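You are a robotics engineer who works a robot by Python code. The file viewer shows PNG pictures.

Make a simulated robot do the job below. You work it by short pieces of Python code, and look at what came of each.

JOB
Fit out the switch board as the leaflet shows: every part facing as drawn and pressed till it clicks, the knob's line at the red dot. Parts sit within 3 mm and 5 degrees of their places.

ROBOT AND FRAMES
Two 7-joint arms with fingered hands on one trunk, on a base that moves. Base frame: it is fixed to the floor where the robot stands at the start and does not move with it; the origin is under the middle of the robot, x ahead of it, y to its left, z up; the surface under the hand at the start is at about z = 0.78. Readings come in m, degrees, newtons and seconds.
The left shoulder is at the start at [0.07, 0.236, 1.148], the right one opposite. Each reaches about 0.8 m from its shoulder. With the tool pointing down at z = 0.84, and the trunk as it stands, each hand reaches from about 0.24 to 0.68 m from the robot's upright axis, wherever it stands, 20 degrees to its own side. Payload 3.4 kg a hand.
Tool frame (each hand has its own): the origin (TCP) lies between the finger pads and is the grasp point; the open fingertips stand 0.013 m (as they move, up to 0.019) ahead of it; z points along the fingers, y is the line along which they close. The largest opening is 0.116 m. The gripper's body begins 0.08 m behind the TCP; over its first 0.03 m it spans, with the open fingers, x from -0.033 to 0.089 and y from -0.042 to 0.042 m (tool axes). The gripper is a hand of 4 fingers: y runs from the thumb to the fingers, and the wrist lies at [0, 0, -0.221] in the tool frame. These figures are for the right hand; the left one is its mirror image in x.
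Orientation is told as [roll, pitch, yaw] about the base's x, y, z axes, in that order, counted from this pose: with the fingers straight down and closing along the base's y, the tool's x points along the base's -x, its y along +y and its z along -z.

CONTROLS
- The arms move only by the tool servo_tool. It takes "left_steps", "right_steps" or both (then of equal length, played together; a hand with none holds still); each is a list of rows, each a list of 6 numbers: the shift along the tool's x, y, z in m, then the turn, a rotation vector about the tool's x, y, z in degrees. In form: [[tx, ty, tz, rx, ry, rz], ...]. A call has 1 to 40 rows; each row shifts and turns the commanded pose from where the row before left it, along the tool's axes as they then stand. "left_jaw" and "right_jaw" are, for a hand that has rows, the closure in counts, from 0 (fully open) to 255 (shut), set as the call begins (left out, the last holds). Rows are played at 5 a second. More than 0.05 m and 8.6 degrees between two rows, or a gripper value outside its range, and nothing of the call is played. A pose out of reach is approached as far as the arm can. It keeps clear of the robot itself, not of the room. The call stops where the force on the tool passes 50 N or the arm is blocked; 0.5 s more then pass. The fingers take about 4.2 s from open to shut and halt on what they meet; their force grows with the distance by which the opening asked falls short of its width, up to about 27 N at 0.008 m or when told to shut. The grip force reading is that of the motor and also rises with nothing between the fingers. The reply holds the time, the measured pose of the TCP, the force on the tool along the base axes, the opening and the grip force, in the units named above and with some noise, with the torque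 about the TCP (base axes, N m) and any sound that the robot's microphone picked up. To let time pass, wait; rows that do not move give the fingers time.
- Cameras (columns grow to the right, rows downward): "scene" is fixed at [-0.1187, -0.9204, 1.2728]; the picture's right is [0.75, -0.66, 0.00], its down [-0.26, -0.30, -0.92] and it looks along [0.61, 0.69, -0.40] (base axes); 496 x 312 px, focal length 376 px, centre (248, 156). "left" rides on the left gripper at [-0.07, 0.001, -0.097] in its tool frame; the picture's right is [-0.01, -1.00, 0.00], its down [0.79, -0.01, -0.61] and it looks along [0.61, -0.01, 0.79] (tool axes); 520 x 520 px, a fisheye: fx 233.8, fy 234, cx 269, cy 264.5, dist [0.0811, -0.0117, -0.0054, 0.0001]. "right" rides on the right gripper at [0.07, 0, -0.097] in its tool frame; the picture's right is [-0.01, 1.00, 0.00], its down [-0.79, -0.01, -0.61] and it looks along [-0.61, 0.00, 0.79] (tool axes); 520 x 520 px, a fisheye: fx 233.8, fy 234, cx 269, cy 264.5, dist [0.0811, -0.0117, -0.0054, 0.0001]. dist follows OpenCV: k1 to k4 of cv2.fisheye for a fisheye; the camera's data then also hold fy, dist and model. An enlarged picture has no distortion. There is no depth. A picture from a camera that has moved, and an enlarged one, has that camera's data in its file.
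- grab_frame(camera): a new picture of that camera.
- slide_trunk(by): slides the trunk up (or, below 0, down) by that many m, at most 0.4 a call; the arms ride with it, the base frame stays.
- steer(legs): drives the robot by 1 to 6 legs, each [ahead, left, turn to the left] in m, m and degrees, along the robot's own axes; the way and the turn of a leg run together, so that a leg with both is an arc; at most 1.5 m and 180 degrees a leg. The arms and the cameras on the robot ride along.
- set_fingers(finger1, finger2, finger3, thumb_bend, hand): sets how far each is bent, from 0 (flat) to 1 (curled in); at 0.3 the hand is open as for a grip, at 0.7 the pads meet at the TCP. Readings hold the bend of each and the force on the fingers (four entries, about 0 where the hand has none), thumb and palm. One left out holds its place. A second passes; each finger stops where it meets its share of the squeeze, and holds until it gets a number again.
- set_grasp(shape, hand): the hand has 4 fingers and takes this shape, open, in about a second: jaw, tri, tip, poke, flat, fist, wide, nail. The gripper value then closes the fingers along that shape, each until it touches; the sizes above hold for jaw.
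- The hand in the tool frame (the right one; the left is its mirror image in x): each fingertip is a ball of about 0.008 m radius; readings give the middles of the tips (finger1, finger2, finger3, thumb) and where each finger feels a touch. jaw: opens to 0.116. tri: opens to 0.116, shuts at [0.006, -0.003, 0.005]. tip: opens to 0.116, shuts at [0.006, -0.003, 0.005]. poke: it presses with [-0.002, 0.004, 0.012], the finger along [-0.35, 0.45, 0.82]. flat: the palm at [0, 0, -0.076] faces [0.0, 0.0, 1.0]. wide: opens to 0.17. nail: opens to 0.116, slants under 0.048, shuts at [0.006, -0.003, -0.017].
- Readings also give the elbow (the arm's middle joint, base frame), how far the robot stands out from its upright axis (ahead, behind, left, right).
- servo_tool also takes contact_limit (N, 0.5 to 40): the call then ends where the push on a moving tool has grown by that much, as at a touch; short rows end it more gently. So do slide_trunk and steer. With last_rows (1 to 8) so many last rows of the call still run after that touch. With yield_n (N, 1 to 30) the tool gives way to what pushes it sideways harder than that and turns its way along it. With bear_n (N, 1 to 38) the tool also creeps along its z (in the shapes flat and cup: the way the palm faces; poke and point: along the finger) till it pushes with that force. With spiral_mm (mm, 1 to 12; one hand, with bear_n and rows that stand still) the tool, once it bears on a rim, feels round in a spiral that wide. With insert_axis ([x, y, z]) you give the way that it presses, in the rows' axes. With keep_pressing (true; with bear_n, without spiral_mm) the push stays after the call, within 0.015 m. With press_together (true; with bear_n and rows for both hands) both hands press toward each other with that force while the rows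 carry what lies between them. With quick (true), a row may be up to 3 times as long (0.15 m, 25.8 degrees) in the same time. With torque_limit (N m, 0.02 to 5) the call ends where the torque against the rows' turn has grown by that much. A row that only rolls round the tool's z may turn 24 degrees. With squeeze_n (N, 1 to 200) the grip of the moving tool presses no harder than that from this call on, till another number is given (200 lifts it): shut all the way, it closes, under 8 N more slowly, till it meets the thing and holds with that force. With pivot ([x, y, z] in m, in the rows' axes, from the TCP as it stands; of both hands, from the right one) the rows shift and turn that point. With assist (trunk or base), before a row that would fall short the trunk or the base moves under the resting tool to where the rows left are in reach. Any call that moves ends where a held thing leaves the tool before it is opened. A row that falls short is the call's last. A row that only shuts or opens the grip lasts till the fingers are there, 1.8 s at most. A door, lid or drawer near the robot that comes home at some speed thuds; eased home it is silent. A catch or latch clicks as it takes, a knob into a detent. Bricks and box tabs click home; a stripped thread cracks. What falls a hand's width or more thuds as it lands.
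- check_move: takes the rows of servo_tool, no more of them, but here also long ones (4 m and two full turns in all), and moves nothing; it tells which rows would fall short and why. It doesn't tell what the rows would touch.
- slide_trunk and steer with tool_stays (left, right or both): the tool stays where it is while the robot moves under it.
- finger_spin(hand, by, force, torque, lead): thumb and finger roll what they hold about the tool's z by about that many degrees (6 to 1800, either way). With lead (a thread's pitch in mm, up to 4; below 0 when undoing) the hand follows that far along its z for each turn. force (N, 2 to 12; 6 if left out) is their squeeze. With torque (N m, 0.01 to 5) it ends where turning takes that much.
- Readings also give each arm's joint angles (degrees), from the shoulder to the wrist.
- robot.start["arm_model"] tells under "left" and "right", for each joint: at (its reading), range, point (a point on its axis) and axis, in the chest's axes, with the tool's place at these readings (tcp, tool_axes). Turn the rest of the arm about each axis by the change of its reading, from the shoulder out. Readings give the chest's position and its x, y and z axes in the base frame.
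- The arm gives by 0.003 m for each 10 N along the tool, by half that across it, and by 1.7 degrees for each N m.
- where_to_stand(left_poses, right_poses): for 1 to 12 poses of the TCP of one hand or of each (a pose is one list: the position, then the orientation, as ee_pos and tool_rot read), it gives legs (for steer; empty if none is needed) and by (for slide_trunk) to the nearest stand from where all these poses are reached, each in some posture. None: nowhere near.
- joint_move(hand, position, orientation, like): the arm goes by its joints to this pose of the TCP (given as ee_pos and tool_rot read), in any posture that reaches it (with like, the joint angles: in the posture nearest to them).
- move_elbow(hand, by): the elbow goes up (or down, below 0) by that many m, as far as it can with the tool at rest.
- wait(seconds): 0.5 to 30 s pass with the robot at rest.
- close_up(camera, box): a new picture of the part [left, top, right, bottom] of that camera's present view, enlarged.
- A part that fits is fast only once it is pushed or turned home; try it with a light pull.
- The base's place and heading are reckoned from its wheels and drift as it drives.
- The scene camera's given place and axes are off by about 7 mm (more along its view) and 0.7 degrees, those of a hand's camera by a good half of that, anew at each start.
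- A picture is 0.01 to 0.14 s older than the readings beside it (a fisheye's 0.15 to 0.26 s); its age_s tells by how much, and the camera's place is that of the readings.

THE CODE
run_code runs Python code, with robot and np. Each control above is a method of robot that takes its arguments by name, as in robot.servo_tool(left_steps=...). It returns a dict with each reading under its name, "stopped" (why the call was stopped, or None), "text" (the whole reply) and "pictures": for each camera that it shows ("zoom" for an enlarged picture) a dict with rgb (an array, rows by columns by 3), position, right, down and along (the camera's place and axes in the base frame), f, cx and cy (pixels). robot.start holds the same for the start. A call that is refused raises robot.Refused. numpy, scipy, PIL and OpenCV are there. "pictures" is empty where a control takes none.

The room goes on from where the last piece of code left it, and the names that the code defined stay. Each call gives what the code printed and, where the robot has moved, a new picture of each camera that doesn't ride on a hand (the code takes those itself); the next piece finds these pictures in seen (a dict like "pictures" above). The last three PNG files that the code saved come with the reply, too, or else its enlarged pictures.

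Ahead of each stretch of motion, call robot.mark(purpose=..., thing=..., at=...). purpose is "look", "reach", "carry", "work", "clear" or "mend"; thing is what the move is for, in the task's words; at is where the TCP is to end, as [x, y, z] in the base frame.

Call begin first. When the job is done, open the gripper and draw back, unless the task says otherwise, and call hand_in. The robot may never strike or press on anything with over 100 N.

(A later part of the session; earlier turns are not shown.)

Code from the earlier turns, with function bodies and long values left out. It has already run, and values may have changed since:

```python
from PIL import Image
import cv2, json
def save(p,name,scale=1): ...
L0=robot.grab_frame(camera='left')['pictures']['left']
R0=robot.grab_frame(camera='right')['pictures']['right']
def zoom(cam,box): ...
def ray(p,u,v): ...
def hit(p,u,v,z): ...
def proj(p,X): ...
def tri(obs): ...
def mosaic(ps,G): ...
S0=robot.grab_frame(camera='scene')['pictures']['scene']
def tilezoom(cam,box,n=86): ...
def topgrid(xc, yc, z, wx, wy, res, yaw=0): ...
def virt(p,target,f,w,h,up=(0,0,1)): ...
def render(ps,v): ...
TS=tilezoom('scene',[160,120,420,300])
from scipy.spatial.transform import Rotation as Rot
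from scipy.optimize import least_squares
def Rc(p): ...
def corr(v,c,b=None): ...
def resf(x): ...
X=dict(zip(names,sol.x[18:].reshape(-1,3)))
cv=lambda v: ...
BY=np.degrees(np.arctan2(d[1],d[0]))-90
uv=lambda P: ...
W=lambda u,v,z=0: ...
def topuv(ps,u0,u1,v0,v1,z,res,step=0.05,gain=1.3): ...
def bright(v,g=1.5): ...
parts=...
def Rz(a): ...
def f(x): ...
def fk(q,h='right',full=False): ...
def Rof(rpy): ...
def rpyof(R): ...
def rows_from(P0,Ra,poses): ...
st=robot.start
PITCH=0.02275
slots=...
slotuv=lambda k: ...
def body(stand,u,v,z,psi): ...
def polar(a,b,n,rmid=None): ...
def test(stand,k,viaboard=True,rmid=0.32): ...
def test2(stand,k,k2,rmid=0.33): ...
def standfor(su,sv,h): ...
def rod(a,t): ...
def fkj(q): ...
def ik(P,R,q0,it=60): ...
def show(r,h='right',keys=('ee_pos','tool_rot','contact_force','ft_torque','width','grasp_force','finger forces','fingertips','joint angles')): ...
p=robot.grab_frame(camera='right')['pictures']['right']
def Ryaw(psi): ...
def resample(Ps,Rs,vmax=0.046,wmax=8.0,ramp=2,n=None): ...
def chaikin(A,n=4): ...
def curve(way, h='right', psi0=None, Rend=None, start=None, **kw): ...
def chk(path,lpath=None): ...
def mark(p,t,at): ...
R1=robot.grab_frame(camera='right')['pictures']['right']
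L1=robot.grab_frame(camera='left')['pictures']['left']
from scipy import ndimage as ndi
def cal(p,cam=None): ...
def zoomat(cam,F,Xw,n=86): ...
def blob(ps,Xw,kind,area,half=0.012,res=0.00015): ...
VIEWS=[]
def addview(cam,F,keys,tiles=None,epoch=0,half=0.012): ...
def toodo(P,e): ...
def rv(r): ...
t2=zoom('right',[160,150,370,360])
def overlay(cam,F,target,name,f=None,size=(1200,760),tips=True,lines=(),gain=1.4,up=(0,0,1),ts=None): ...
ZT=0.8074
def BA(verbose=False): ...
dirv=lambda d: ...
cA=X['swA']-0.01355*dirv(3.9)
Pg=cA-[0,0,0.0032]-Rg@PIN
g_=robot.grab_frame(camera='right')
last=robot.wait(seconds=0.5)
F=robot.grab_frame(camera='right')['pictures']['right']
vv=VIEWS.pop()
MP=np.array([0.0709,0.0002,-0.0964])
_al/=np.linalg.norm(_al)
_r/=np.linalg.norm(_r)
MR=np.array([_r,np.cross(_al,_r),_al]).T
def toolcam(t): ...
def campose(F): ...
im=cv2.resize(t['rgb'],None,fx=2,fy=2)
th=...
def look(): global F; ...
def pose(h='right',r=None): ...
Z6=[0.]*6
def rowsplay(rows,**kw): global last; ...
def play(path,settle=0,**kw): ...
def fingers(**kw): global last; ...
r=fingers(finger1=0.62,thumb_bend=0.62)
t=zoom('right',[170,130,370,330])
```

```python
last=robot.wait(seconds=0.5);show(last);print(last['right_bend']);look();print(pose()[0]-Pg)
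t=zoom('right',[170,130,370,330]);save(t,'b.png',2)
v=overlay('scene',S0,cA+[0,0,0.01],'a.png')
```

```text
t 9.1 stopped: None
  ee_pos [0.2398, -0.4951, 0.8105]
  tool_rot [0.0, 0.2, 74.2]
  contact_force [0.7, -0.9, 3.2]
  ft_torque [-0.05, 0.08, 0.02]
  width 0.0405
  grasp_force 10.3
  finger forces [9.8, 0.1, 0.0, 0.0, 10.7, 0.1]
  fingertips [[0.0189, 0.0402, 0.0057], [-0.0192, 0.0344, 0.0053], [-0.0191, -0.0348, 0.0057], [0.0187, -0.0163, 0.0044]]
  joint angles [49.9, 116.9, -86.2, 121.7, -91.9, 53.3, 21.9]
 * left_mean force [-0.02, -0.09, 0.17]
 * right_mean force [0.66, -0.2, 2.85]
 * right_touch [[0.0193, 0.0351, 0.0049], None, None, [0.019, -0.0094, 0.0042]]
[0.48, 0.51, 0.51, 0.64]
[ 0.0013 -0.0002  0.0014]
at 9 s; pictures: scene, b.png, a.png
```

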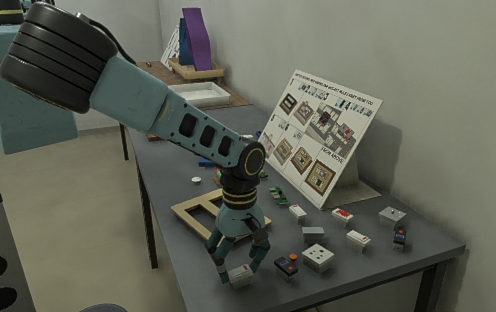

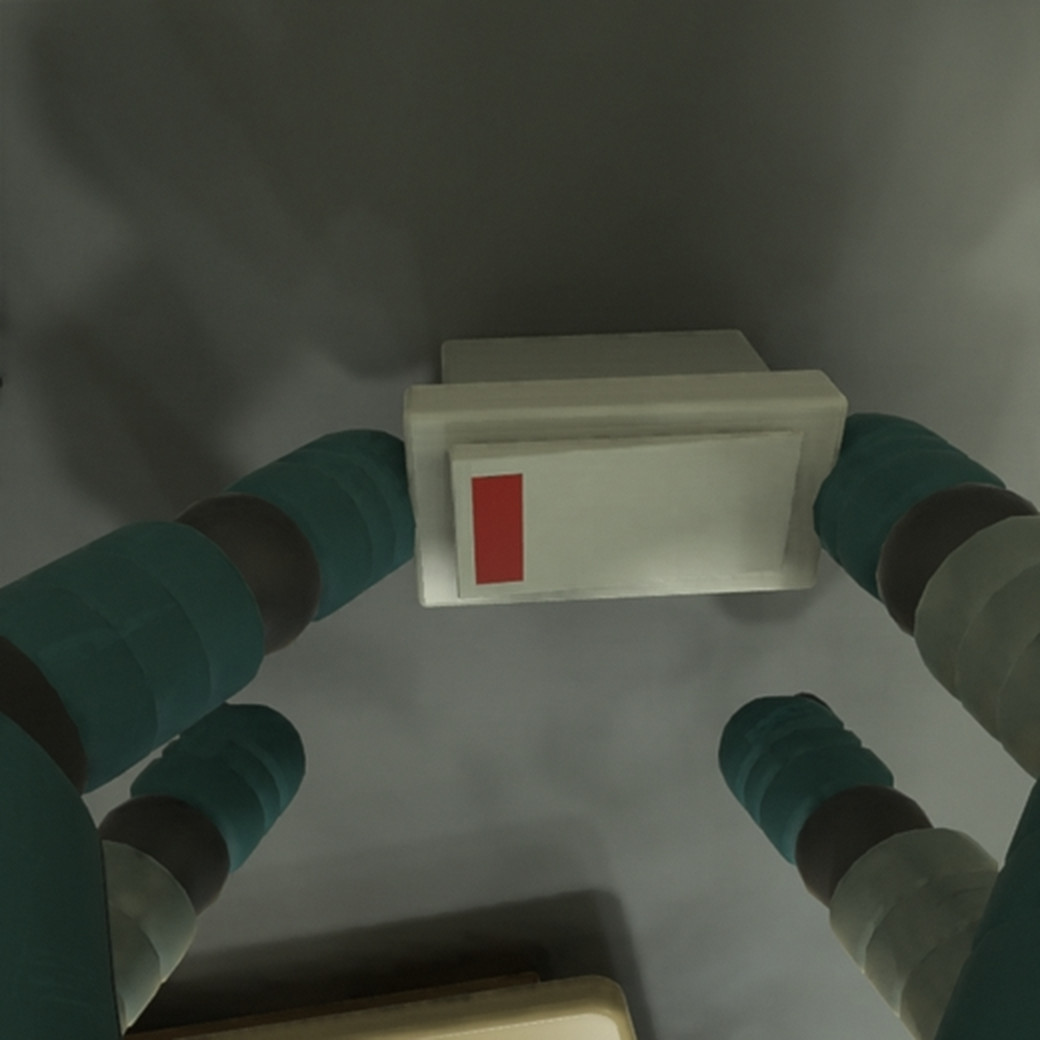

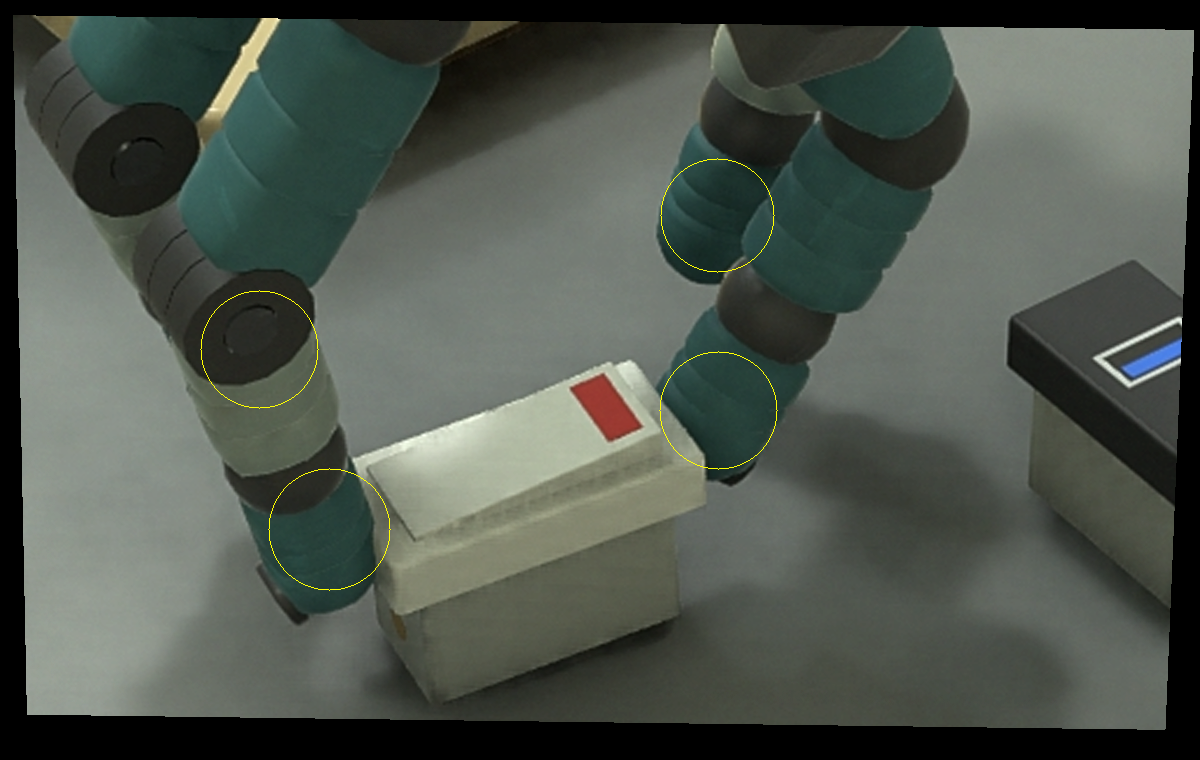

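```python
def boxes_of(kind,d=None):
    L,Wd,tf,l,w,h=d if d is not None else DIMS
    ex=0.0227 if kind in('sock','dim') else 0
    B=[(np.array([0,0,-tf/2]),np.array([L/2,(Wd+ex)/2,tf/2]),0.0008),(np.array([0,0,-(h+tf)/2+0.001]),np.array([l/2,(w+ex)/2,(h-tf)/2+0.001]),0.0005)]
    occ=[(np.array([0.006,0,0.002]),np.array([0.013,0.009,0.0026]),0)] if kind.startswith('sw') else []
    return B,occ
def hidden(P,o,c,hs):
    d=o-P;t1=(c-hs-P)/(d+1e-15);t2=(c+hs-P)/(d+1e-15);a=np.minimum(t1,t2).max(1);b=np.maximum(t1,t2).min(1);return (a<b)&(b>0)
def silpts(B,occ,o,N=14):
    Ps=[];Ns=[];ok=[]
    for bi,(c,hs,r) in enumerate(B):
        for ax in range(3):
            j,k=(ax+1)%3,(ax+2)%3
            for sj in(-1,1):
                for sk in(-1,1):
                    P=np.tile(c,(N,1));P[:,ax]+=np.linspace(-1,1,N)*(hs[ax]-0.0013);P[:,j]+=sj*(hs[j]-r);P[:,k]+=sk*(hs[k]-r)
                    e=np.eye(3)[ax];n=np.cross(e,P[0]-o);n/=np.linalg.norm(n)
                    if n[j]*sj+n[k]*sk<0: n=-n
                    vis=(sj*(o-P[0])[j]>0)!=(sk*(o-P[0])[k]>0);P=P+r*n;m_=np.full(N,vis)
                    if vis:
                        for bj,(c2,h2,_) in enumerate(B+occ):
                            if bj!=bi and not(bi==0 and bj==1): m_&=~hidden(P,o,c2,h2+0.0005)
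                    Ps.append(P);Ns.append(np.tile(n,(N,1)));ok.append(m_)
    return np.vstack(Ps),np.vstack(Ns),np.concatenate(ok)
def findedge(im,q,n,rng):
    s=np.arange(-rng,rng+.01,0.5);tg=np.stack([-n[:,1],n[:,0]],1);pr=0
    for o in(-1.5,0,1.5):
        xy=(q[:,None]+s[None,:,None]*n[:,None]+o*tg[:,None]-0.5).astype(np.float32);pr=pr+cv2.remap(im,xy[...,0],xy[...,1],cv2.INTER_LINEAR,borderMode=cv2.BORDER_REPLICATE)/3
    g=np.linalg.norm(ndi.gaussian_filter1d(pr,1.5,axis=1,order=1),axis=2);gw=np.minimum(g,4+0.2*g)*np.exp(-0.5*(s/rng)**2)
    i=gw.argmax(1).clip(1,len(s)-2);k=np.arange(len(q));a,b,c=g[k,i-1],g[k,i],g[k,i+1];off=(0.5*(a-c)/(a-2*b+c-1e-9)).clip(-1,1)
    h,w=im.shape[:2];ok=(b>0.8)&(i>1)&(i<len(s)-2)&(q[:,0]>3)&(q[:,1]>3)&(q[:,0]<w-3)&(q[:,1]<h-3)
    return q+(s[i]+off*.5)[:,None]*n,ok
def fitmod(ps,kind,P0,R0_,free=range(6),dims=False,rngs=(0.003,0.002,0.001,0.0006,0.0005),name=None,prior=None):
    free=list(free)+(list(range(6,12)) if dims else []);x=np.r_[np.zeros(6),DIMS];ims=[p['rgb'].astype(np.float32) for p in ps]
    def pts(x,p):
        R=rv(x[3:6])@R0_;P=P0+x[:3];A,N,ok=silpts(*boxes_of(kind,x[6:]),R.T@(p['position']-P));return P+A@R.T,N@R.T,ok
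    for rg in rngs:
        M=[]
        for p,im in zip(ps,ims):
            A,N,ok=pts(x,p);q=proj(p,A);n=proj(p,A+N*1e-4)-q;sc=np.linalg.norm(n,axis=1);n/=sc[:,None];sc=np.median(sc)*1e4
            e,ok2=findedge(im,q,n,max(2.5,round(rg*sc)));M.append((e,n,ok&ok2,sc))
        def f(y):
            xx=x.copy();xx[free]=y;r=[(((proj(p,pts(xx,p)[0])-e)*n).sum(1)/sc*1e3)[ok] for p,(e,n,ok,sc) in zip(ps,M)]
            return np.concatenate(r+[xx[:6]/(prior if prior is not None else np.array([.02,.02,.02,.5,.5,.5]))])
        s=least_squares(f,x[free],x_scale=0.001,loss='cauchy',f_scale=rg*150,max_nfev=15);x[free]=s.x
    if name:
        out=[]
        for p,(e,n,ok,sc) in zip(ps,M):
            q=proj(p,pts(x,p)[0]);c=q[ok].mean(0);k=560/(sc*0.07);Mx=np.float32([[k,0,280-k*(c[0]-.5)],[0,k,230-k*(c[1]-.5)]]);im=cv2.warpAffine((p['rgb']*1.3).clip(0,255).astype(np.uint8),Mx,(560,460),flags=cv2.INTER_CUBIC)
            for a,b in zip(q[ok],e[ok]): cv2.circle(im,tuple(np.round((a-c)*k+[280,230]).astype(int).tolist()),1,(255,255,0) if np.linalg.norm(a-b)/sc<0.0002 else (255,0,0),-1)
            out.append(im)
        Image.fromarray(np.hstack(out)).save(name)
    print('fit n %d med %.3f mm, inl %.2f'%(len(s.fun),np.median(np.abs(s.fun)),np.mean(np.abs(s.fun)<0.15)),x[6:]*1e3 if dims else '')
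    return P0+x[:3],rv(x[3:6])@R0_
DIMS=np.array([0.0446,0.0222,0.008,0.036,0.018,0.0284])
cTS=[cal(t) for t in TS];vA=render(cTS,virt(cTS[0],cA,3000,400,400))
Pm,Rm=fitmod([vA,cal(t2,'right')],'swA',cA,Rz(BY+3.9),free=[0,1,2,5],dims=True,rngs=(0.001,0.0007,0.0005,0.0005),name='a.png')
print(uv(Pm),Rot.from_matrix(Rm).as_euler('xyz',degrees=True)-[0,0,BY])
```

```text
fit n 227 med 0.045 mm, inl 0.73 [45.2754 23.1406  8.4151 37.1216 19.6687 28.1756]
[ 0.3946 -0.4038  0.806 ] [0.     0.     4.0945]
at 9 s; pictures: a.png
```

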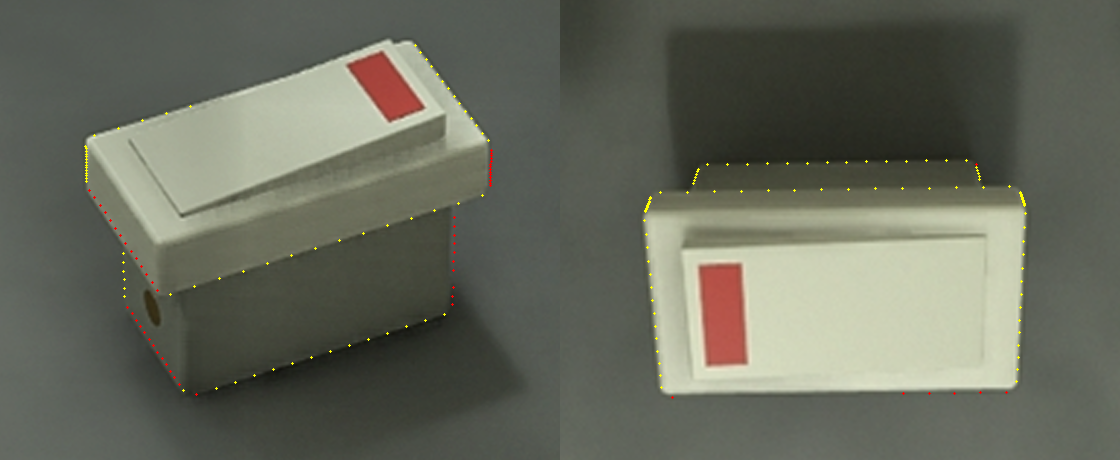

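```python
PW={}
for k in ('swA','usb1','sock','blank','swB','swC','ind','dim','usb2','swD'):
    u,v_,d=parts[k];c=W(u+0.002,v_-0.003*(k!='swD'),ZT);vA=render(cTS,virt(cTS[0],c,3300,400,400))
    Pm,Rm=fitmod([vA],k,c,Rz(BY+d),free=[0,1,5],rngs=(0.002,0.001,0.0007))
    if k in('swA','usb1','sock','swC','ind'): fitmod([vA],k,Pm,Rm,free=[0,1,5],dims=True,rngs=(0.0007,0.0005),name='f_%s.png'%k)
    PW[k]=(Pm,Rot.from_matrix(Rm).as_euler('xyz',degrees=True)[2]-BY);print(k,uv(Pm),PW[k][1])
Image.fromarray(np.hstack([np.array(Image.open('f_%s.png'%k)) for k in('swA','usb1','sock')])).save('a.png')
Pm,Rm=fitmod([cal(t2,'right')],'swA',cA,Rz(BY+3.9),rngs=(0.001,0.0007,0.0005,0.0005),name='b.png')
print(uv(Pm),Rot.from_matrix(Rm).as_euler('xyz',degrees=True)-[0,0,BY])
RM0=Ryaw(90).T@Rz(BY)
Pm,Rm=fitmod([toolcam(t)],'swA',np.array([0.019,0.012,0.003]),RM0,rngs=(0.0015,0.001,0.0007,0.0005),name='c.png')
print(Pm,np.degrees(Rot.from_matrix(Rm@RM0.T).as_rotvec()))
```

```text
fit n 108 med 0.059 mm, inl 0.56 
fit n 113 med 0.016 mm, inl 0.97 [45.1384 22.2034  8.3201 36.8707 18.5693 28.1281]
swA [ 0.3933 -0.4061  0.8074] 4.134353209166051
fit n 125 med 0.065 mm, inl 0.74 
fit n 138 med 0.013 mm, inl 0.96 [44.9136 22.1956  9.0936 36.6778 18.4461 29.1033]
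usb1 [ 0.4711 -0.4206  0.8074] -75.58852676602591
fit n 126 med 0.126 mm, inl 0.52 
fit n 135 med 0.017 mm, inl 0.96 [45.0381 22.5644  9.1572 36.6459 18.7242 29.1153]
sock [ 0.5444 -0.4159  0.8074] 18.45557274436779
fit n 131 med 0.231 mm, inl 0.42 
blank [ 0.5765 -0.3437  0.8074] -21.386830231527114
fit n 117 med 0.147 mm, inl 0.50 
swB [ 0.5849 -0.2615  0.8074] 91.66298422764788
fit n 121 med 0.161 mm, inl 0.48 
fit n 126 med 0.026 mm, inl 0.95 [45.2207 22.1596  8.7867 36.9514 17.9321 28.641 ]
swC [ 0.6521 -0.4013  0.8074] -71.97117671391042
fit n 135 med 0.166 mm, inl 0.46 
fit n 137 med 0.022 mm, inl 0.90 [45.1626 22.3699  9.1131 37.0388 18.0488 28.9413]
ind [ 0.6734 -0.3136  0.8074] 110.14396169047336
fit n 117 med 0.148 mm, inl 0.50 
dim [ 0.781  -0.3556  0.8074] 110.24401022575681
fit n 123 med 0.073 mm, inl 0.66 
usb2 [ 0.7375 -0.4288  0.8074] 42.80814990056597
fit n 129 med 0.156 mm, inl 0.47 
swD [0.6531 0.2385 0.8074] 177.7400861824909
fit n 107 med 0.029 mm, inl 0.78 
[ 0.3948 -0.405   0.809 ] [-0.7458  0.6525  4.2162]
fit n 110 med 0.046 mm, inl 0.74 
[0.0204 0.0122 0.002 ] [ 2.4481  0.0048 -0.5895]
at 9 s; pictures: a.png, b.png, c.png
```

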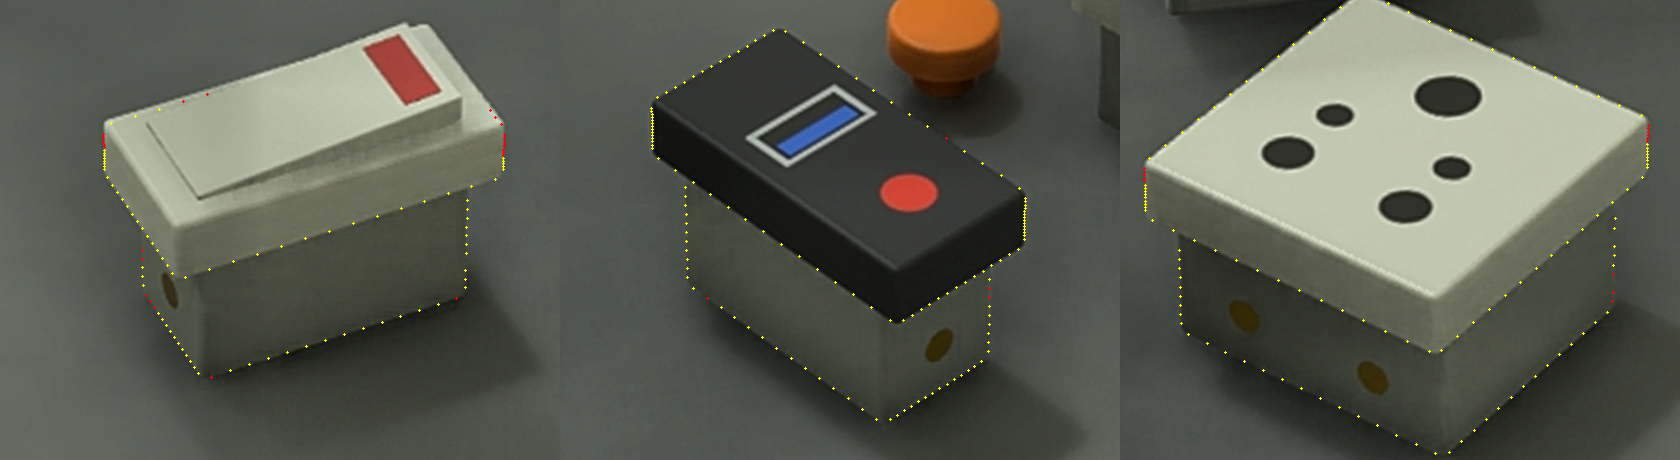

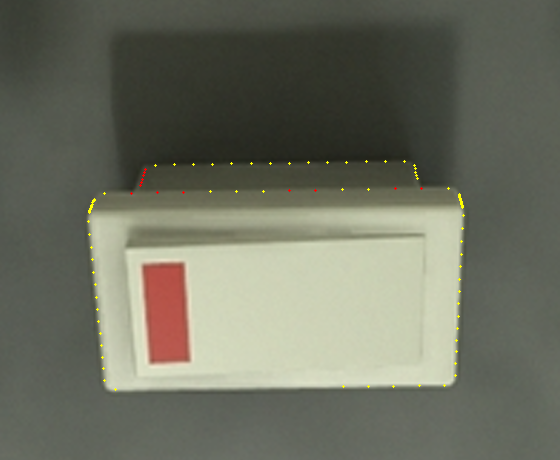

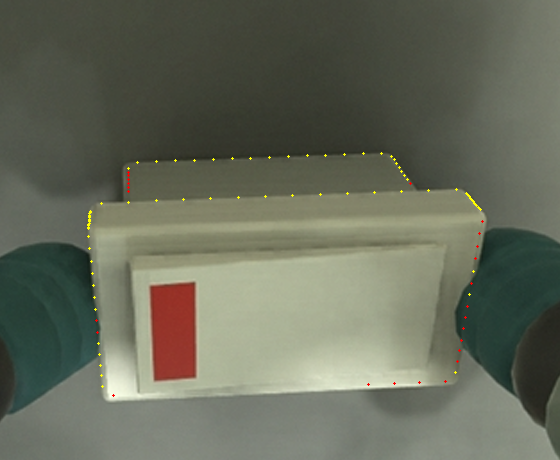

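```python
DN=np.array([0.045,0.0222,0.009,0.0367,0.0185,0.029]);DS=np.array([0.045,0.0222,0.0085,0.0367,0.0185,0.0285]);DIMS=DS
BC=np.mean([X['s%d'%i] for i in(1,2,3,4)],0);bc=uv(BC);print(bc)
def tcpof(u,v,psi,off=0.019): return u+off*np.cos(np.radians(psi)),v+off*np.sin(np.radians(psi))
def test3(stand,k,rmid=0.33):
    u,v,_=uv(PW[k][0]);psi={'dim':20,'ind':20}.get(k,PW[k][1]+90);pb=270 if k=='dim' else 90;off=0 if k in('sock','dim') else 0.019
    P,R=pose();cur=(P+[0,0,0.09],74.);path=[cur]
    b=body(stand,*tcpof(*slotuv('swA'),90),0.90,90);path+=polar(cur,b,6,rmid)
    rm=rmid if k!='swD' else None
    a=body(stand,*tcpof(u,v,psi,off),0.87,psi);path+=polar(b,a,10,rm);path+=[body(stand,*tcpof(u,v,psi,off),0.808,psi),a]
    b=body(stand,*tcpof(*slotuv(k),pb,off),0.90,pb);path+=polar(a,b,10,rm);path+=[(b[0]-[0,0,0.055],b[1])]
    try: return chk([(p,Rof([0,0,y])) for p,y in path])[:150].replace('right hand would fall short','')
    except robot.Refused as e: return str(e)
for sh in [(0.37,0.06,38),(0.40,0.04,46),(0.42,0.04,46)]:
    stand=standfor(*sh);print(sh,np.round(stand,3))
    for k in ('sock','swC','swB','swD','usb1','usb2','blank','ind','dim'): print(' ',k,test3(stand,k))
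```

```text
[0.4285 0.5128 0.8374]
(0.37, 0.06, 38) [ 0.17   0.203 38.   ]
  sock every row is in reach
  swC every row is in reach
  swB : row 27, 28, 29, 30 (row 27: joint 1, 2 at its end (1 is at the shoulder); short by 0.011 m and 1.0 degrees; another postu
  swD every row is in reach
  usb1 every row is in reach
  usb2 : row 17, 18, 19 (row 17: the arm is stretched; short by 0.027 m and 1.0 degrees; another posture of the arm reaches the la
  blank every row is in reach
  ind every row is in reach
  dim : row 17, 18, 19 (row 17: the arm is stretched; short by 0.008 m and 1.0 degrees; another posture of the arm reaches the la
(0.4, 0.04, 46) [ 0.182  0.154 46.   ]
  sock : row 28, 29, 30 (row 28: joint 1, 2 at its end (1 is at the shoulder); short by 0.128 m and 2.0 degrees; another posture o
  swC every row is in reach
  swB : row 28, 29, 30 (row 28: joint 1, 2 at its end (1 is at the shoulder); short by 0.114 m and 8.0 degrees; another posture o
  swD every row is in reach
  usb1 : row 28, 29, 30 (row 28: joint 1, 2 at its end (1 is at the shoulder); short by 0.098 m and 6.0 degrees; another posture o
  usb2 every row is in reach
  blank : row 28, 29, 30 (row 28: joint 1, 2 at its end (1 is at the shoulder); short by 0.039 m and 1.0 degrees; another posture o
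  ind every row is in reach
  dim every row is in reach
(0.42, 0.04, 46) [ 0.202  0.154 46.   ]
  sock : row 28, 29, 30 (row 28: joint 1, 2 at its end (1 is at the shoulder); short by 0.139 m and 2.0 degrees; another posture o
  swC every row is in reach
  swB : row 21, 28, 29, 30 (row 21: joint 2 at its end (1 is at the shoulder); short by 0.052 m and 6.0 degrees; another posture 
  swD every row is in reach
  usb1 : row 28, 29, 30 (row 28: joint 1, 2 at its end (1 is at the shoulder); short by 0.115 m and 6.0 degrees; another posture o
  usb2 every row is in reach
  blank : row 28, 29, 30 (row 28: joint 1, 2 at its end (1 is at the shoulder); short by 0.049 m and 1.0 degrees; another posture o
  ind every row is in reach
  dim every row is in reach
at 9 s; pictures: scene
```

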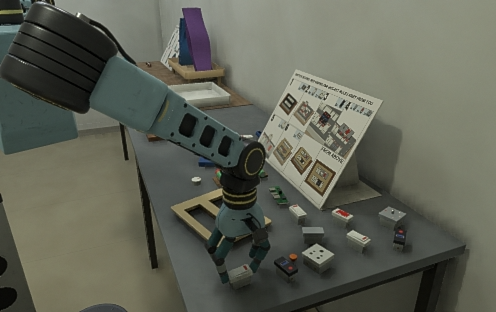

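```python
stand=standfor(0.362,0.068,35.5);print(np.round(stand,3))
for k in ('sock','swC','swB','usb1'): print(' ',k,test3(stand,k,0.35))
su,sv=slotuv('swA')
hov=body(stand,su+0.012,sv+0.019-0.005,0.905,90);print(hov)
g=uv(pose()[0]);h_=uv(hov[0])
path=curve([(g[0],g[1],0.90,94),(0.50,-0.2,0.905,85),(h_[0],h_[1],0.905,hov[1]-BY)],ramp=3);print(len(path),chk(path),np.array([uv(p) for p,_ in path[:5]]))
```

```text
[ 0.168  0.219 35.5  ]
  sock every row is in reach
  swC every row is in reach
  swB every row is in reach
  usb1 every row is in reach
(array([0.3388, 0.066 , 0.905 ]), 54.5)
18 every row is in reach [[ 0.3945 -0.3852  0.822 ]
 [ 0.3945 -0.3852  0.8448]
 [ 0.3985 -0.378   0.8769]
 [ 0.4185 -0.343   0.8964]
 [ 0.4409 -0.3037  0.902 ]]
at 9 s; pictures: scene
```

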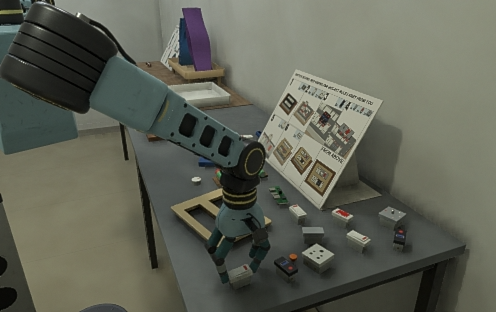

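```python
mark('carry','switch',W(su+0.012,sv+0.019,0.85))
r=play(path);show(r,keys=('ee_pos','width','finger forces','fingertips','joint angles'))
def legto(u,v,h):
    x,y,hd=last['robot x, y, heading'];turn=h+BY-hd;d=Rz(-hd-turn/2)@(W(u,v)-[x,y,0])/np.sinc(np.radians(turn/2)/np.pi);return [float(d[0]),float(d[1]),float(turn)]
if r['stopped'] is None and r['right_width']>0.036:
    leg=legto(*stand);print(leg)
    last=robot.steer(legs=[leg]);show(last);print(last['robot x, y, heading'],uv(np.r_[last['robot x, y, heading'][:2],0]))
look();save(F,'a.png',2)
```

```text
t 13.9 stopped: None
  ee_pos [0.3411, 0.0687, 0.906]
  width 0.0405
  finger forces [9.9, 0.1, 0.0, 0.0, 9.9, 0.0]
  fingertips [[0.0194, 0.041, 0.0056], [-0.0192, 0.0344, 0.0053], [-0.0191, -0.0348, 0.0057], [0.0183, -0.0157, 0.0046]]
  joint angles [75.5, 5.9, -81.8, 102.9, -102.7, 99.5, 130.3]
 * right_touch [[0.0189, 0.0345, 0.0062], None, None, [0.0193, -0.0103, 0.0036]]
 * right joints allow a turn about the tool's z of [40.0, -300.0]
[0.24826182029821908, 0.11758861759614692, 15.80389445332475]
t 16.5 stopped: None
  ee_pos [0.5417, 0.3079, 0.9057]
  tool_rot [-0.1, -0.2, 70.1]
  contact_force [-0.3, -0.2, -0.1]
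  ft_torque [0.0, -0.02, -0.02]
  width 0.0405
  grasp_force 10.2
  finger forces [9.9, 0.0, 0.0, 0.0, 9.9, 0.0]
  fingertips [[0.0194, 0.041, 0.0056], [-0.0192, 0.0344, 0.0053], [-0.0191, -0.0348, 0.0057], [0.0183, -0.0157, 0.0046]]
  joint angles [75.5, 6.0, -81.8, 103.3, -103.0, 99.4, 131.0]
 * right_touch [[0.0183, 0.0349, 0.0059], None, None, [0.0184, -0.0099, 0.0048]]
[0.2301, 0.1527, 15.8] [0.1648 0.2216 0.    ]
at 17 s; pictures: scene, a.png
```

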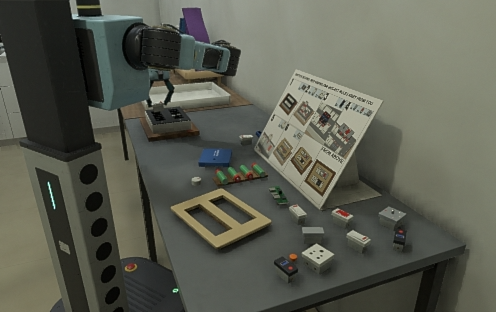

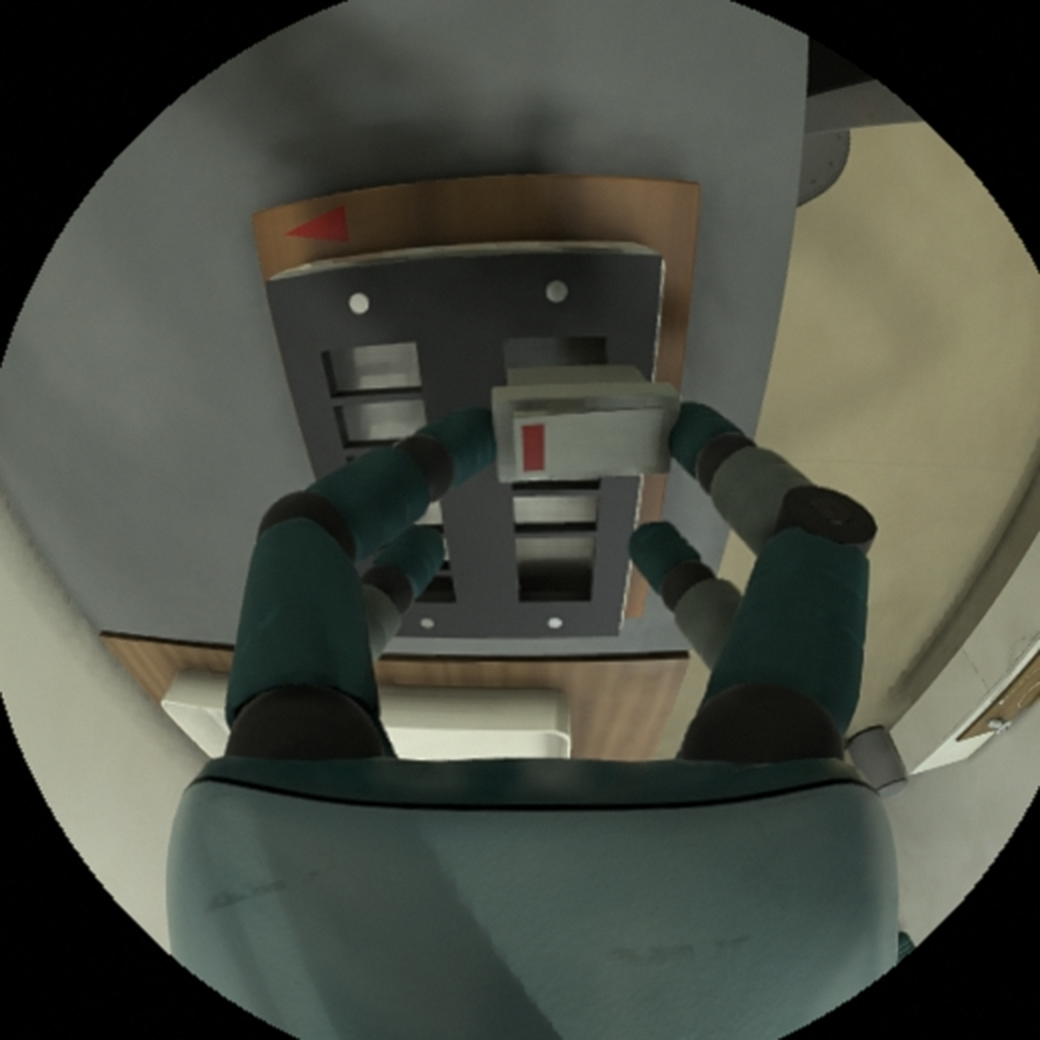

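```python
SCR={'s1':(-0.035,-0.083),'s2':(0.035,-0.083),'s3':(-0.035,0.083),'s4':(0.035,0.083)}
placed=[]
def slotc(k): return np.array([0.035*slots[k][0],PITCH*slots[k][1],0])
def fingerhid(A,o):
    # A: tool-frame points; true where a finger covers them
    hid=np.zeros(len(A),bool);D=A-o;D/=np.linalg.norm(D,axis=1)[:,None]
    for tp in last['right_fingertips']:
        x=np.sign(tp[0])*0.019;s=np.sign(tp[1]);a=np.array([x,tp[1],tp[2]]);b=np.array([x,s*(0.038+0.45*abs(tp[1])),-0.038]);c=np.array([x,s*0.03,-0.08])
        for p_,q_,r_ in((a,b,0.0105),(b,c,0.014)):
            for f_ in np.linspace(0,1,12):
                e=p_+(q_-p_)*f_-o;hid|=(np.linalg.norm(np.cross(D,e),axis=1)<r_+0.002*f_)&(D@e>0)
    return hid|(D[:,2]/np.maximum(-D[:,0],1e-6)<0.47)
def fitboard(Pb,Rb,held=None,name='a.png',half=0.012):
    Fc=toolcam(F);o=Fc['position'];sc=[]
    def hid(Ab,Pb,Rb):
        A=Pb+Ab@Rb.T;h=fingerhid(A,o)
        if held is not None:
            for c,hs,_ in boxes_of(held[0])[0]: h|=hidden((A-held[1])@held[2],(o-held[1])@held[2],c+[0,0,.001],hs+0.002)
        for k in placed: h|=hidden(Ab,(o-Pb)@Rb,slotc(k)+[0,0,0.005],np.array([0.0235,0.0122+0.0114*(k in('sock','dim')),0.0065]))
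        return h
    for k,(a,b) in SCR.items():
        Ab=np.array([a,b,0.0002]);Xt=Pb+Rb@Ab;q=proj(Fc,Xt)
        if hid(Ab[None],Pb,Rb)[0] or np.hypot(*(q-[269,264]))>262: continue
        x=np.clip(q[0]-43,0,434);y=np.clip(q[1]-43,0,434);tz=toolcam(zoom('right',[x,y,x+86,y+86]))
        T=Rz(BY)@Rb.T;w=dict(tz);w['position']=T@(tz['position']-Pb)
        for kk in('right','down','along'): w[kk]=T@tz[kk]
        Pw,_=blob([w],Rz(BY)@Ab,'bright',38,half=half)
        if Pw is not None: d=T.T@Pw+Pb-o;sc.append((k,Ab,d/np.linalg.norm(d)))
    E=[];N=[]
    for k in slots:
        if k in placed: continue
        c=slotc(k);ha,hb=0.0188,0.0097+0.011375*(k in('sock','dim'))
        for s in(-1,1):
            for f_ in np.linspace(-.85,.85,8): E.append(c+[f_*ha,s*hb,0]);N.append([0,s,0])
            for f_ in np.linspace(-.75,.75,5): E.append(c+[s*ha,f_*hb,0]);N.append([s,0,0])
    E=np.array(E).reshape(-1,3);N=np.array(N,float).reshape(-1,3)
    tz=toolcam(zoom('right',[150,100,390,340]));im=tz['rgb'].astype(np.float32);x=np.zeros(6);M=None
    def f(x):
        P=Pb+x[:3];R=rv(x[3:])@Rb;r=[x/[.02,.02,.003,.004,.004,.05]]
        for k,Ab,d in sc: r.append(np.cross(P+R@Ab-o,d)/0.00008)
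        if M is not None: r.append((((proj(tz,P+E@R.T)-M[0])*M[1]).sum(1))[M[2]]/0.7)
        return np.concatenate(r)
    x=least_squares(f,x,x_scale=0.001).x;x1=x.copy()
    for rg in (4,3,2.5) if len(E) else ():
        P=Pb+x[:3];R=rv(x[3:])@Rb;q=proj(tz,P+E@R.T);tg=proj(tz,P+(E+np.cross(N,[0,0,1e-4]))@R.T)-q;n=np.stack([-tg[:,1],tg[:,0]],1);n/=np.linalg.norm(n,axis=1)[:,None]
        e,ok=findedge(im,q,n,rg);M=(e,n,ok&~hid(E,P,R));x=least_squares(f,x,x_scale=0.001,loss='soft_l1').x
    P=Pb+x[:3];R=rv(x[3:])@Rb;out=cv2.resize((tz['rgb']*1.4).clip(0,255).astype(np.uint8),None,fx=1.5,fy=1.5,interpolation=cv2.INTER_CUBIC)
    if M is not None:
        for a,b in zip(proj(tz,P+E@R.T)[M[2]],M[0][M[2]]): cv2.circle(out,(int(a[0]*1.5),int(a[1]*1.5)),1,(255,255,0) if np.linalg.norm(a-b)<0.8 else (255,0,0),-1)
    for k,Ab,d in sc: a=proj(tz,P+R@Ab);cv2.drawMarker(out,(int(a[0]*1.5),int(a[1]*1.5)),(255,0,0),0,8)
    Image.fromarray(out).save(name)
    print('board screws',[(k,round(float(np.linalg.norm(np.cross(P+R@Ab-o,d)))*1e3,2)) for k,Ab,d in sc],'edges',0 if M is None else M[2].sum(),'shift',np.round(x[:3]*1e3,2),np.round(np.degrees(x[3:]),2),'by edges',np.round((x-x1)[:3]*1e3,2))
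    return P,R
def inhand(k,P0,R0_,name='b.png',rngs=(0.0015,0.001,0.0007,0.0005),**kw):
    global DIMS
    DIMS=DS if k.startswith('sw') else DN
    q=proj(toolcam(F),P0+[0,0,0.01]);n=75 if k in('sock','dim') else 62
    Pm,Rm=fitmod([toolcam(zoom('right',[q[0]-n,q[1]-n,q[0]+n,q[1]+n]))],k,P0,R0_,rngs=rngs,name=name,**kw)
    ref=RM0 if (Rm@RM0.T)[0,0]>0 else Rz(180)@RM0
    print('in hand',np.round(Pm*1e3,2),np.round(np.degrees(Rot.from_matrix(Rm@ref.T).as_rotvec()),2),'foot',np.round((Pm-Rm[:,2]*DIMS[5])*1e3,2));return Pm,Rm
Pm,Rm=inhand('swA',np.array([0.02,0.0125,0.002]),RM0)
BW=(BC-[0,0,0.0002],Rz(BY))
def boardtool(): P,R=pose();return R.T@(BW[0]-P),R.T@BW[1]
Pb,Rb=fitboard(*boardtool(),held=('swA',Pm,Rm),half=0.018)
P,R=pose();print(P-last['right_ee_pos'],uv(P+R@Pb),Rot.from_matrix(R@Rb).as_euler('xyz',degrees=True))
```

```text
fit n 103 med 0.024 mm, inl 0.80 
in hand [20.23 12.91  2.4 ] [ 4.23 -0.28 -0.18] foot [20.09 10.81 30.82]
board screws [('s1', 0.08), ('s2', 0.04), ('s3', 0.05), ('s4', 0.02)] edges 111 shift [ 1.2  -4.14 -1.03] [-0.06 -0.13 -0.02] by edges [ 0.06  0.01 -0.04]
[-0.     -0.0001  0.0001] [0.4326 0.5116 0.8383] [  0.1304   0.06   -19.7707]
at 17 s; pictures: b.png, a.png
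```

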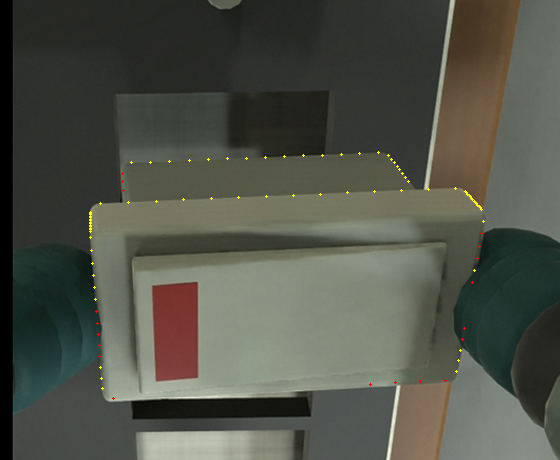

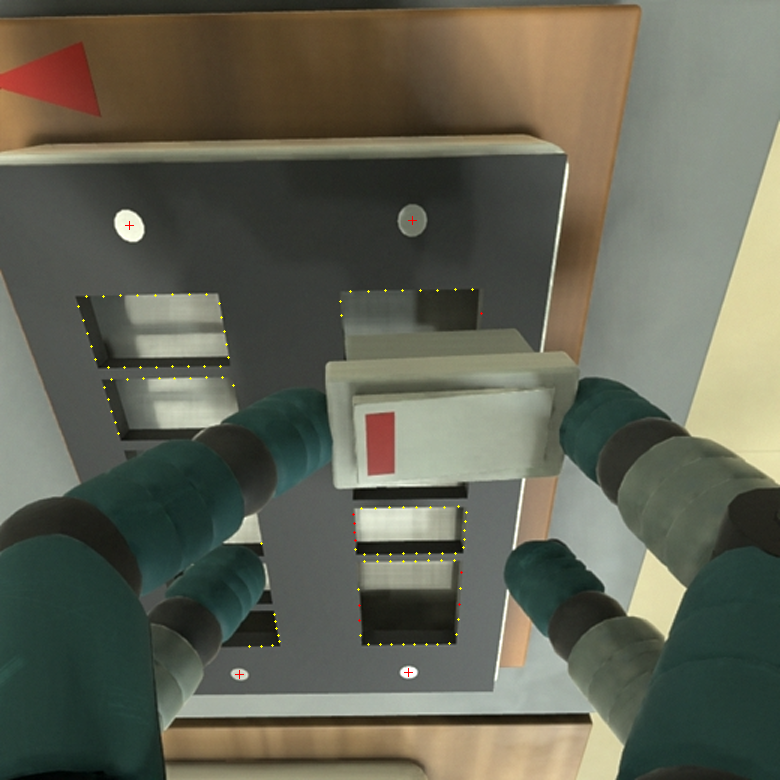

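```python
def boxes_of(kind,d=None):
    L,Wd,tf,l,w,h=d if d is not None else DIMS
    ex=0.0228 if kind in('sock','dim') else 0
    B=[(np.array([0,0,-tf/2]),np.array([L/2,(Wd+ex)/2,tf/2]),0.0008),(np.array([0,0,-(h+tf)/2+0.001]),np.array([l/2,(w+ex)/2,(h-tf)/2+0.001]),0.0005)]
    occ=[(np.array([0.010,0,0.0015]),np.array([0.0075,0.0075,0.0018]),0)] if kind.startswith('sw') else []
    return B,occ
def othertool(t,cam,Pb,Rb,BWx=None):
    # express a fixed camera's picture in the tool frame, by way of the board
    c=cal(t,cam);B0=BWx or (BC-[0,0,0.0002],Rz(BY));T=Rb@B0[1].T;w=dict(c);w['position']=Pb+T@(c['position']-B0[0])
    for kk in('right','down','along'): w[kk]=T@c[kk]
    return w
BW=(P+R@Pb,Rz(-19.77))
ts=zoomat('scene',S0,P+R@Pm);c=cal(ts);vS=render([c],virt(c,P+R@Pm-[0,0,.02],12000,1000,900));bright(vS,2).save('a.png')
LF=robot.grab_frame(camera='left')['pictures']['left'];tl=zoomat('left',LF,P+R@Pm)
if tl: c=cal(tl);vL=render([c],virt(c,P+R@Pm-[0,0,.02],4000,800,800));bright(vL,1.6).save('c.png')
Pm,Rm=inhand('swA',Pm,Rm)
```

```text
fit n 113 med 0.025 mm, inl 0.76 
in hand [20.21 12.99  1.64] [ 4.78  0.34 -0.11] foot [20.38 10.61 30.04]
at 17 s; pictures: a.png, c.png, b.png
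```

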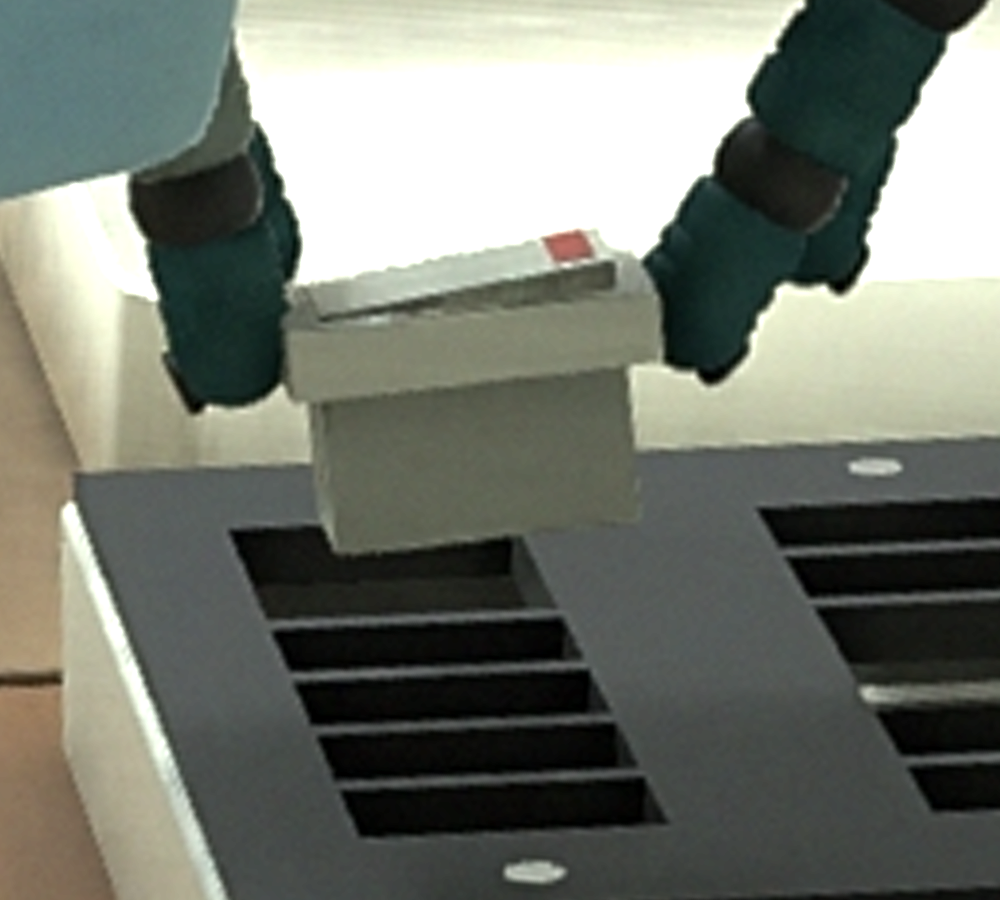

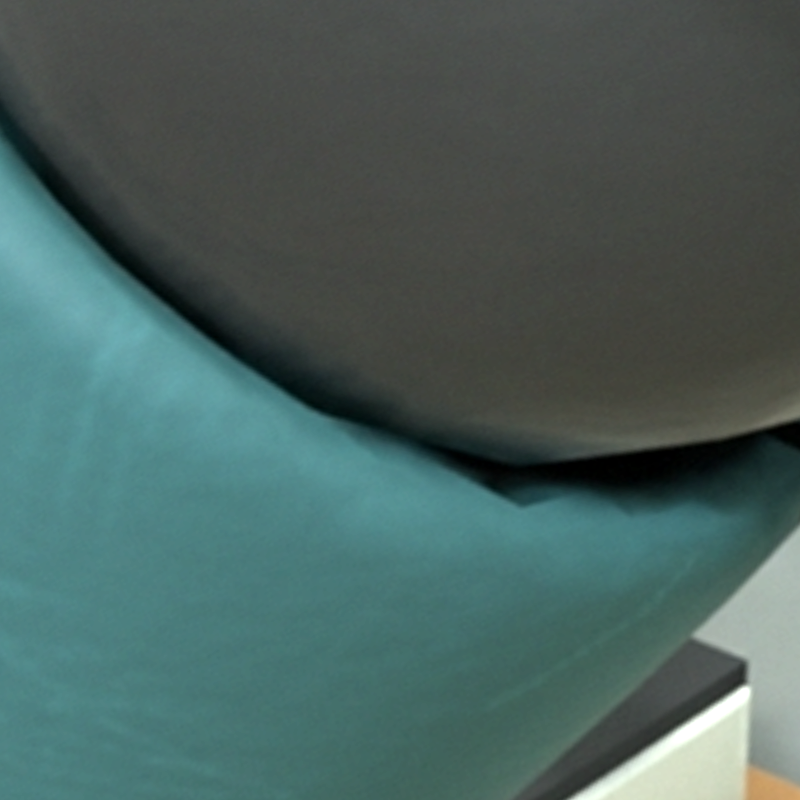

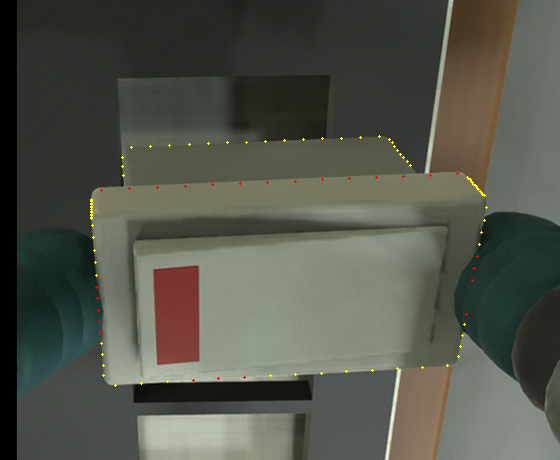

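```python
DS=DN.copy();Pm,Rm=inhand('swA',Pm,Rm)
def goal(k,Pm,Rm,Pb,Rb,gap):
    # tool motion (in the present tool frame) that stands the part upright, foot `gap` over its slot
    D=Rb@Rm.T;top=Pb+Rb@(slotc(k)+[0,0,gap+DIMS[5]]);return top-D@Pm,D
def report(k,Pm,Rm,Pb,Rb):
    ft=Rb.T@(Pm-Rm[:,2]*DIMS[5]-Pb)-slotc(k);a=np.degrees(Rot.from_matrix(Rb.T@Rm).as_rotvec());print('foot from slot (u,v,z) mm',np.round(ft*1e3,2),'lean/turn',np.round(a,2));return ft,a
def relrows(dP,D,vmax=0.02,wmax=4,ramp=1):
    return rows_from(np.zeros(3),np.eye(3),resample([np.zeros(3),dP],[np.eye(3),D],vmax=vmax,wmax=wmax,ramp=ramp))
report('swA',Pm,Rm,Pb,Rb)
dP,D=goal('swA',Pm,Rm,Pb,Rb,0.004);print(dP)
P,R=pose();mark('carry','switch',P+R@dP)
r=rowsplay(relrows(dP,D,0.012)+[Z6]*2);show(r)
Pm,Rm=inhand('swA',Pm,Rm);Pb,Rb=fitboard(*boardtool(),held=('swA',Pm,Rm));report('swA',Pm,Rm,Pb,Rb)
```

```text
fit n 113 med 0.033 mm, inl 0.88 
in hand [20.24 12.95  1.88] [ 4.46 -0.2  -0.15] foot [20.14 10.7  30.79]
foot from slot (u,v,z) mm [-2.94 -1.52 36.83] lean/turn [ 0.18 -4.66 -0.12]
[-0.0017 -0.0052  0.0339]
t 17.8 stopped: None
  ee_pos [0.5469, 0.3072, 0.8721]
  tool_rot [4.6, 0.3, 69.9]
  contact_force [0.1, -0.1, -0.4]
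  ft_torque [-0.01, 0.0, 0.0]
  width 0.0405
  grasp_force 9.8
  finger forces [9.9, 0.0, 0.0, 0.1, 9.9, 0.0]
  fingertips [[0.0194, 0.041, 0.0056], [-0.0192, 0.0344, 0.0053], [-0.0191, -0.0348, 0.0057], [0.0183, -0.0157, 0.0046]]
  joint angles [71.5, 8.3, -83.1, 100.5, -103.7, 94.5, 126.3]
 * left_mean force [0.0, -0.13, 0.01]
 * right_mean force [0.14, -0.29, -0.16]
 * right_touch [[0.0187, 0.0357, 0.0063], None, None, [0.0188, -0.0099, 0.0048]]
 * right joints allow a turn about the tool's z of [50.0, -300.0]
fit n 113 med 0.029 mm, inl 0.92 
in hand [20.23 12.97  1.69] [ 4.56 -0.04 -0.12] foot [20.21 10.66 30.6 ]
board screws [('s1', 0.65), ('s2', 0.15), ('s3', 0.05), ('s4', 0.1)] edges 123 shift [-1.33  0.88  0.63] [-0.04  0.01  0.14] by edges [-0.25 -0.08  0.07]
foot from slot (u,v,z) mm [-0.98 -0.13  4.82] lean/turn [-0.14  0.   -0.09]
at 18 s; pictures: scene, b.png, a.png
```

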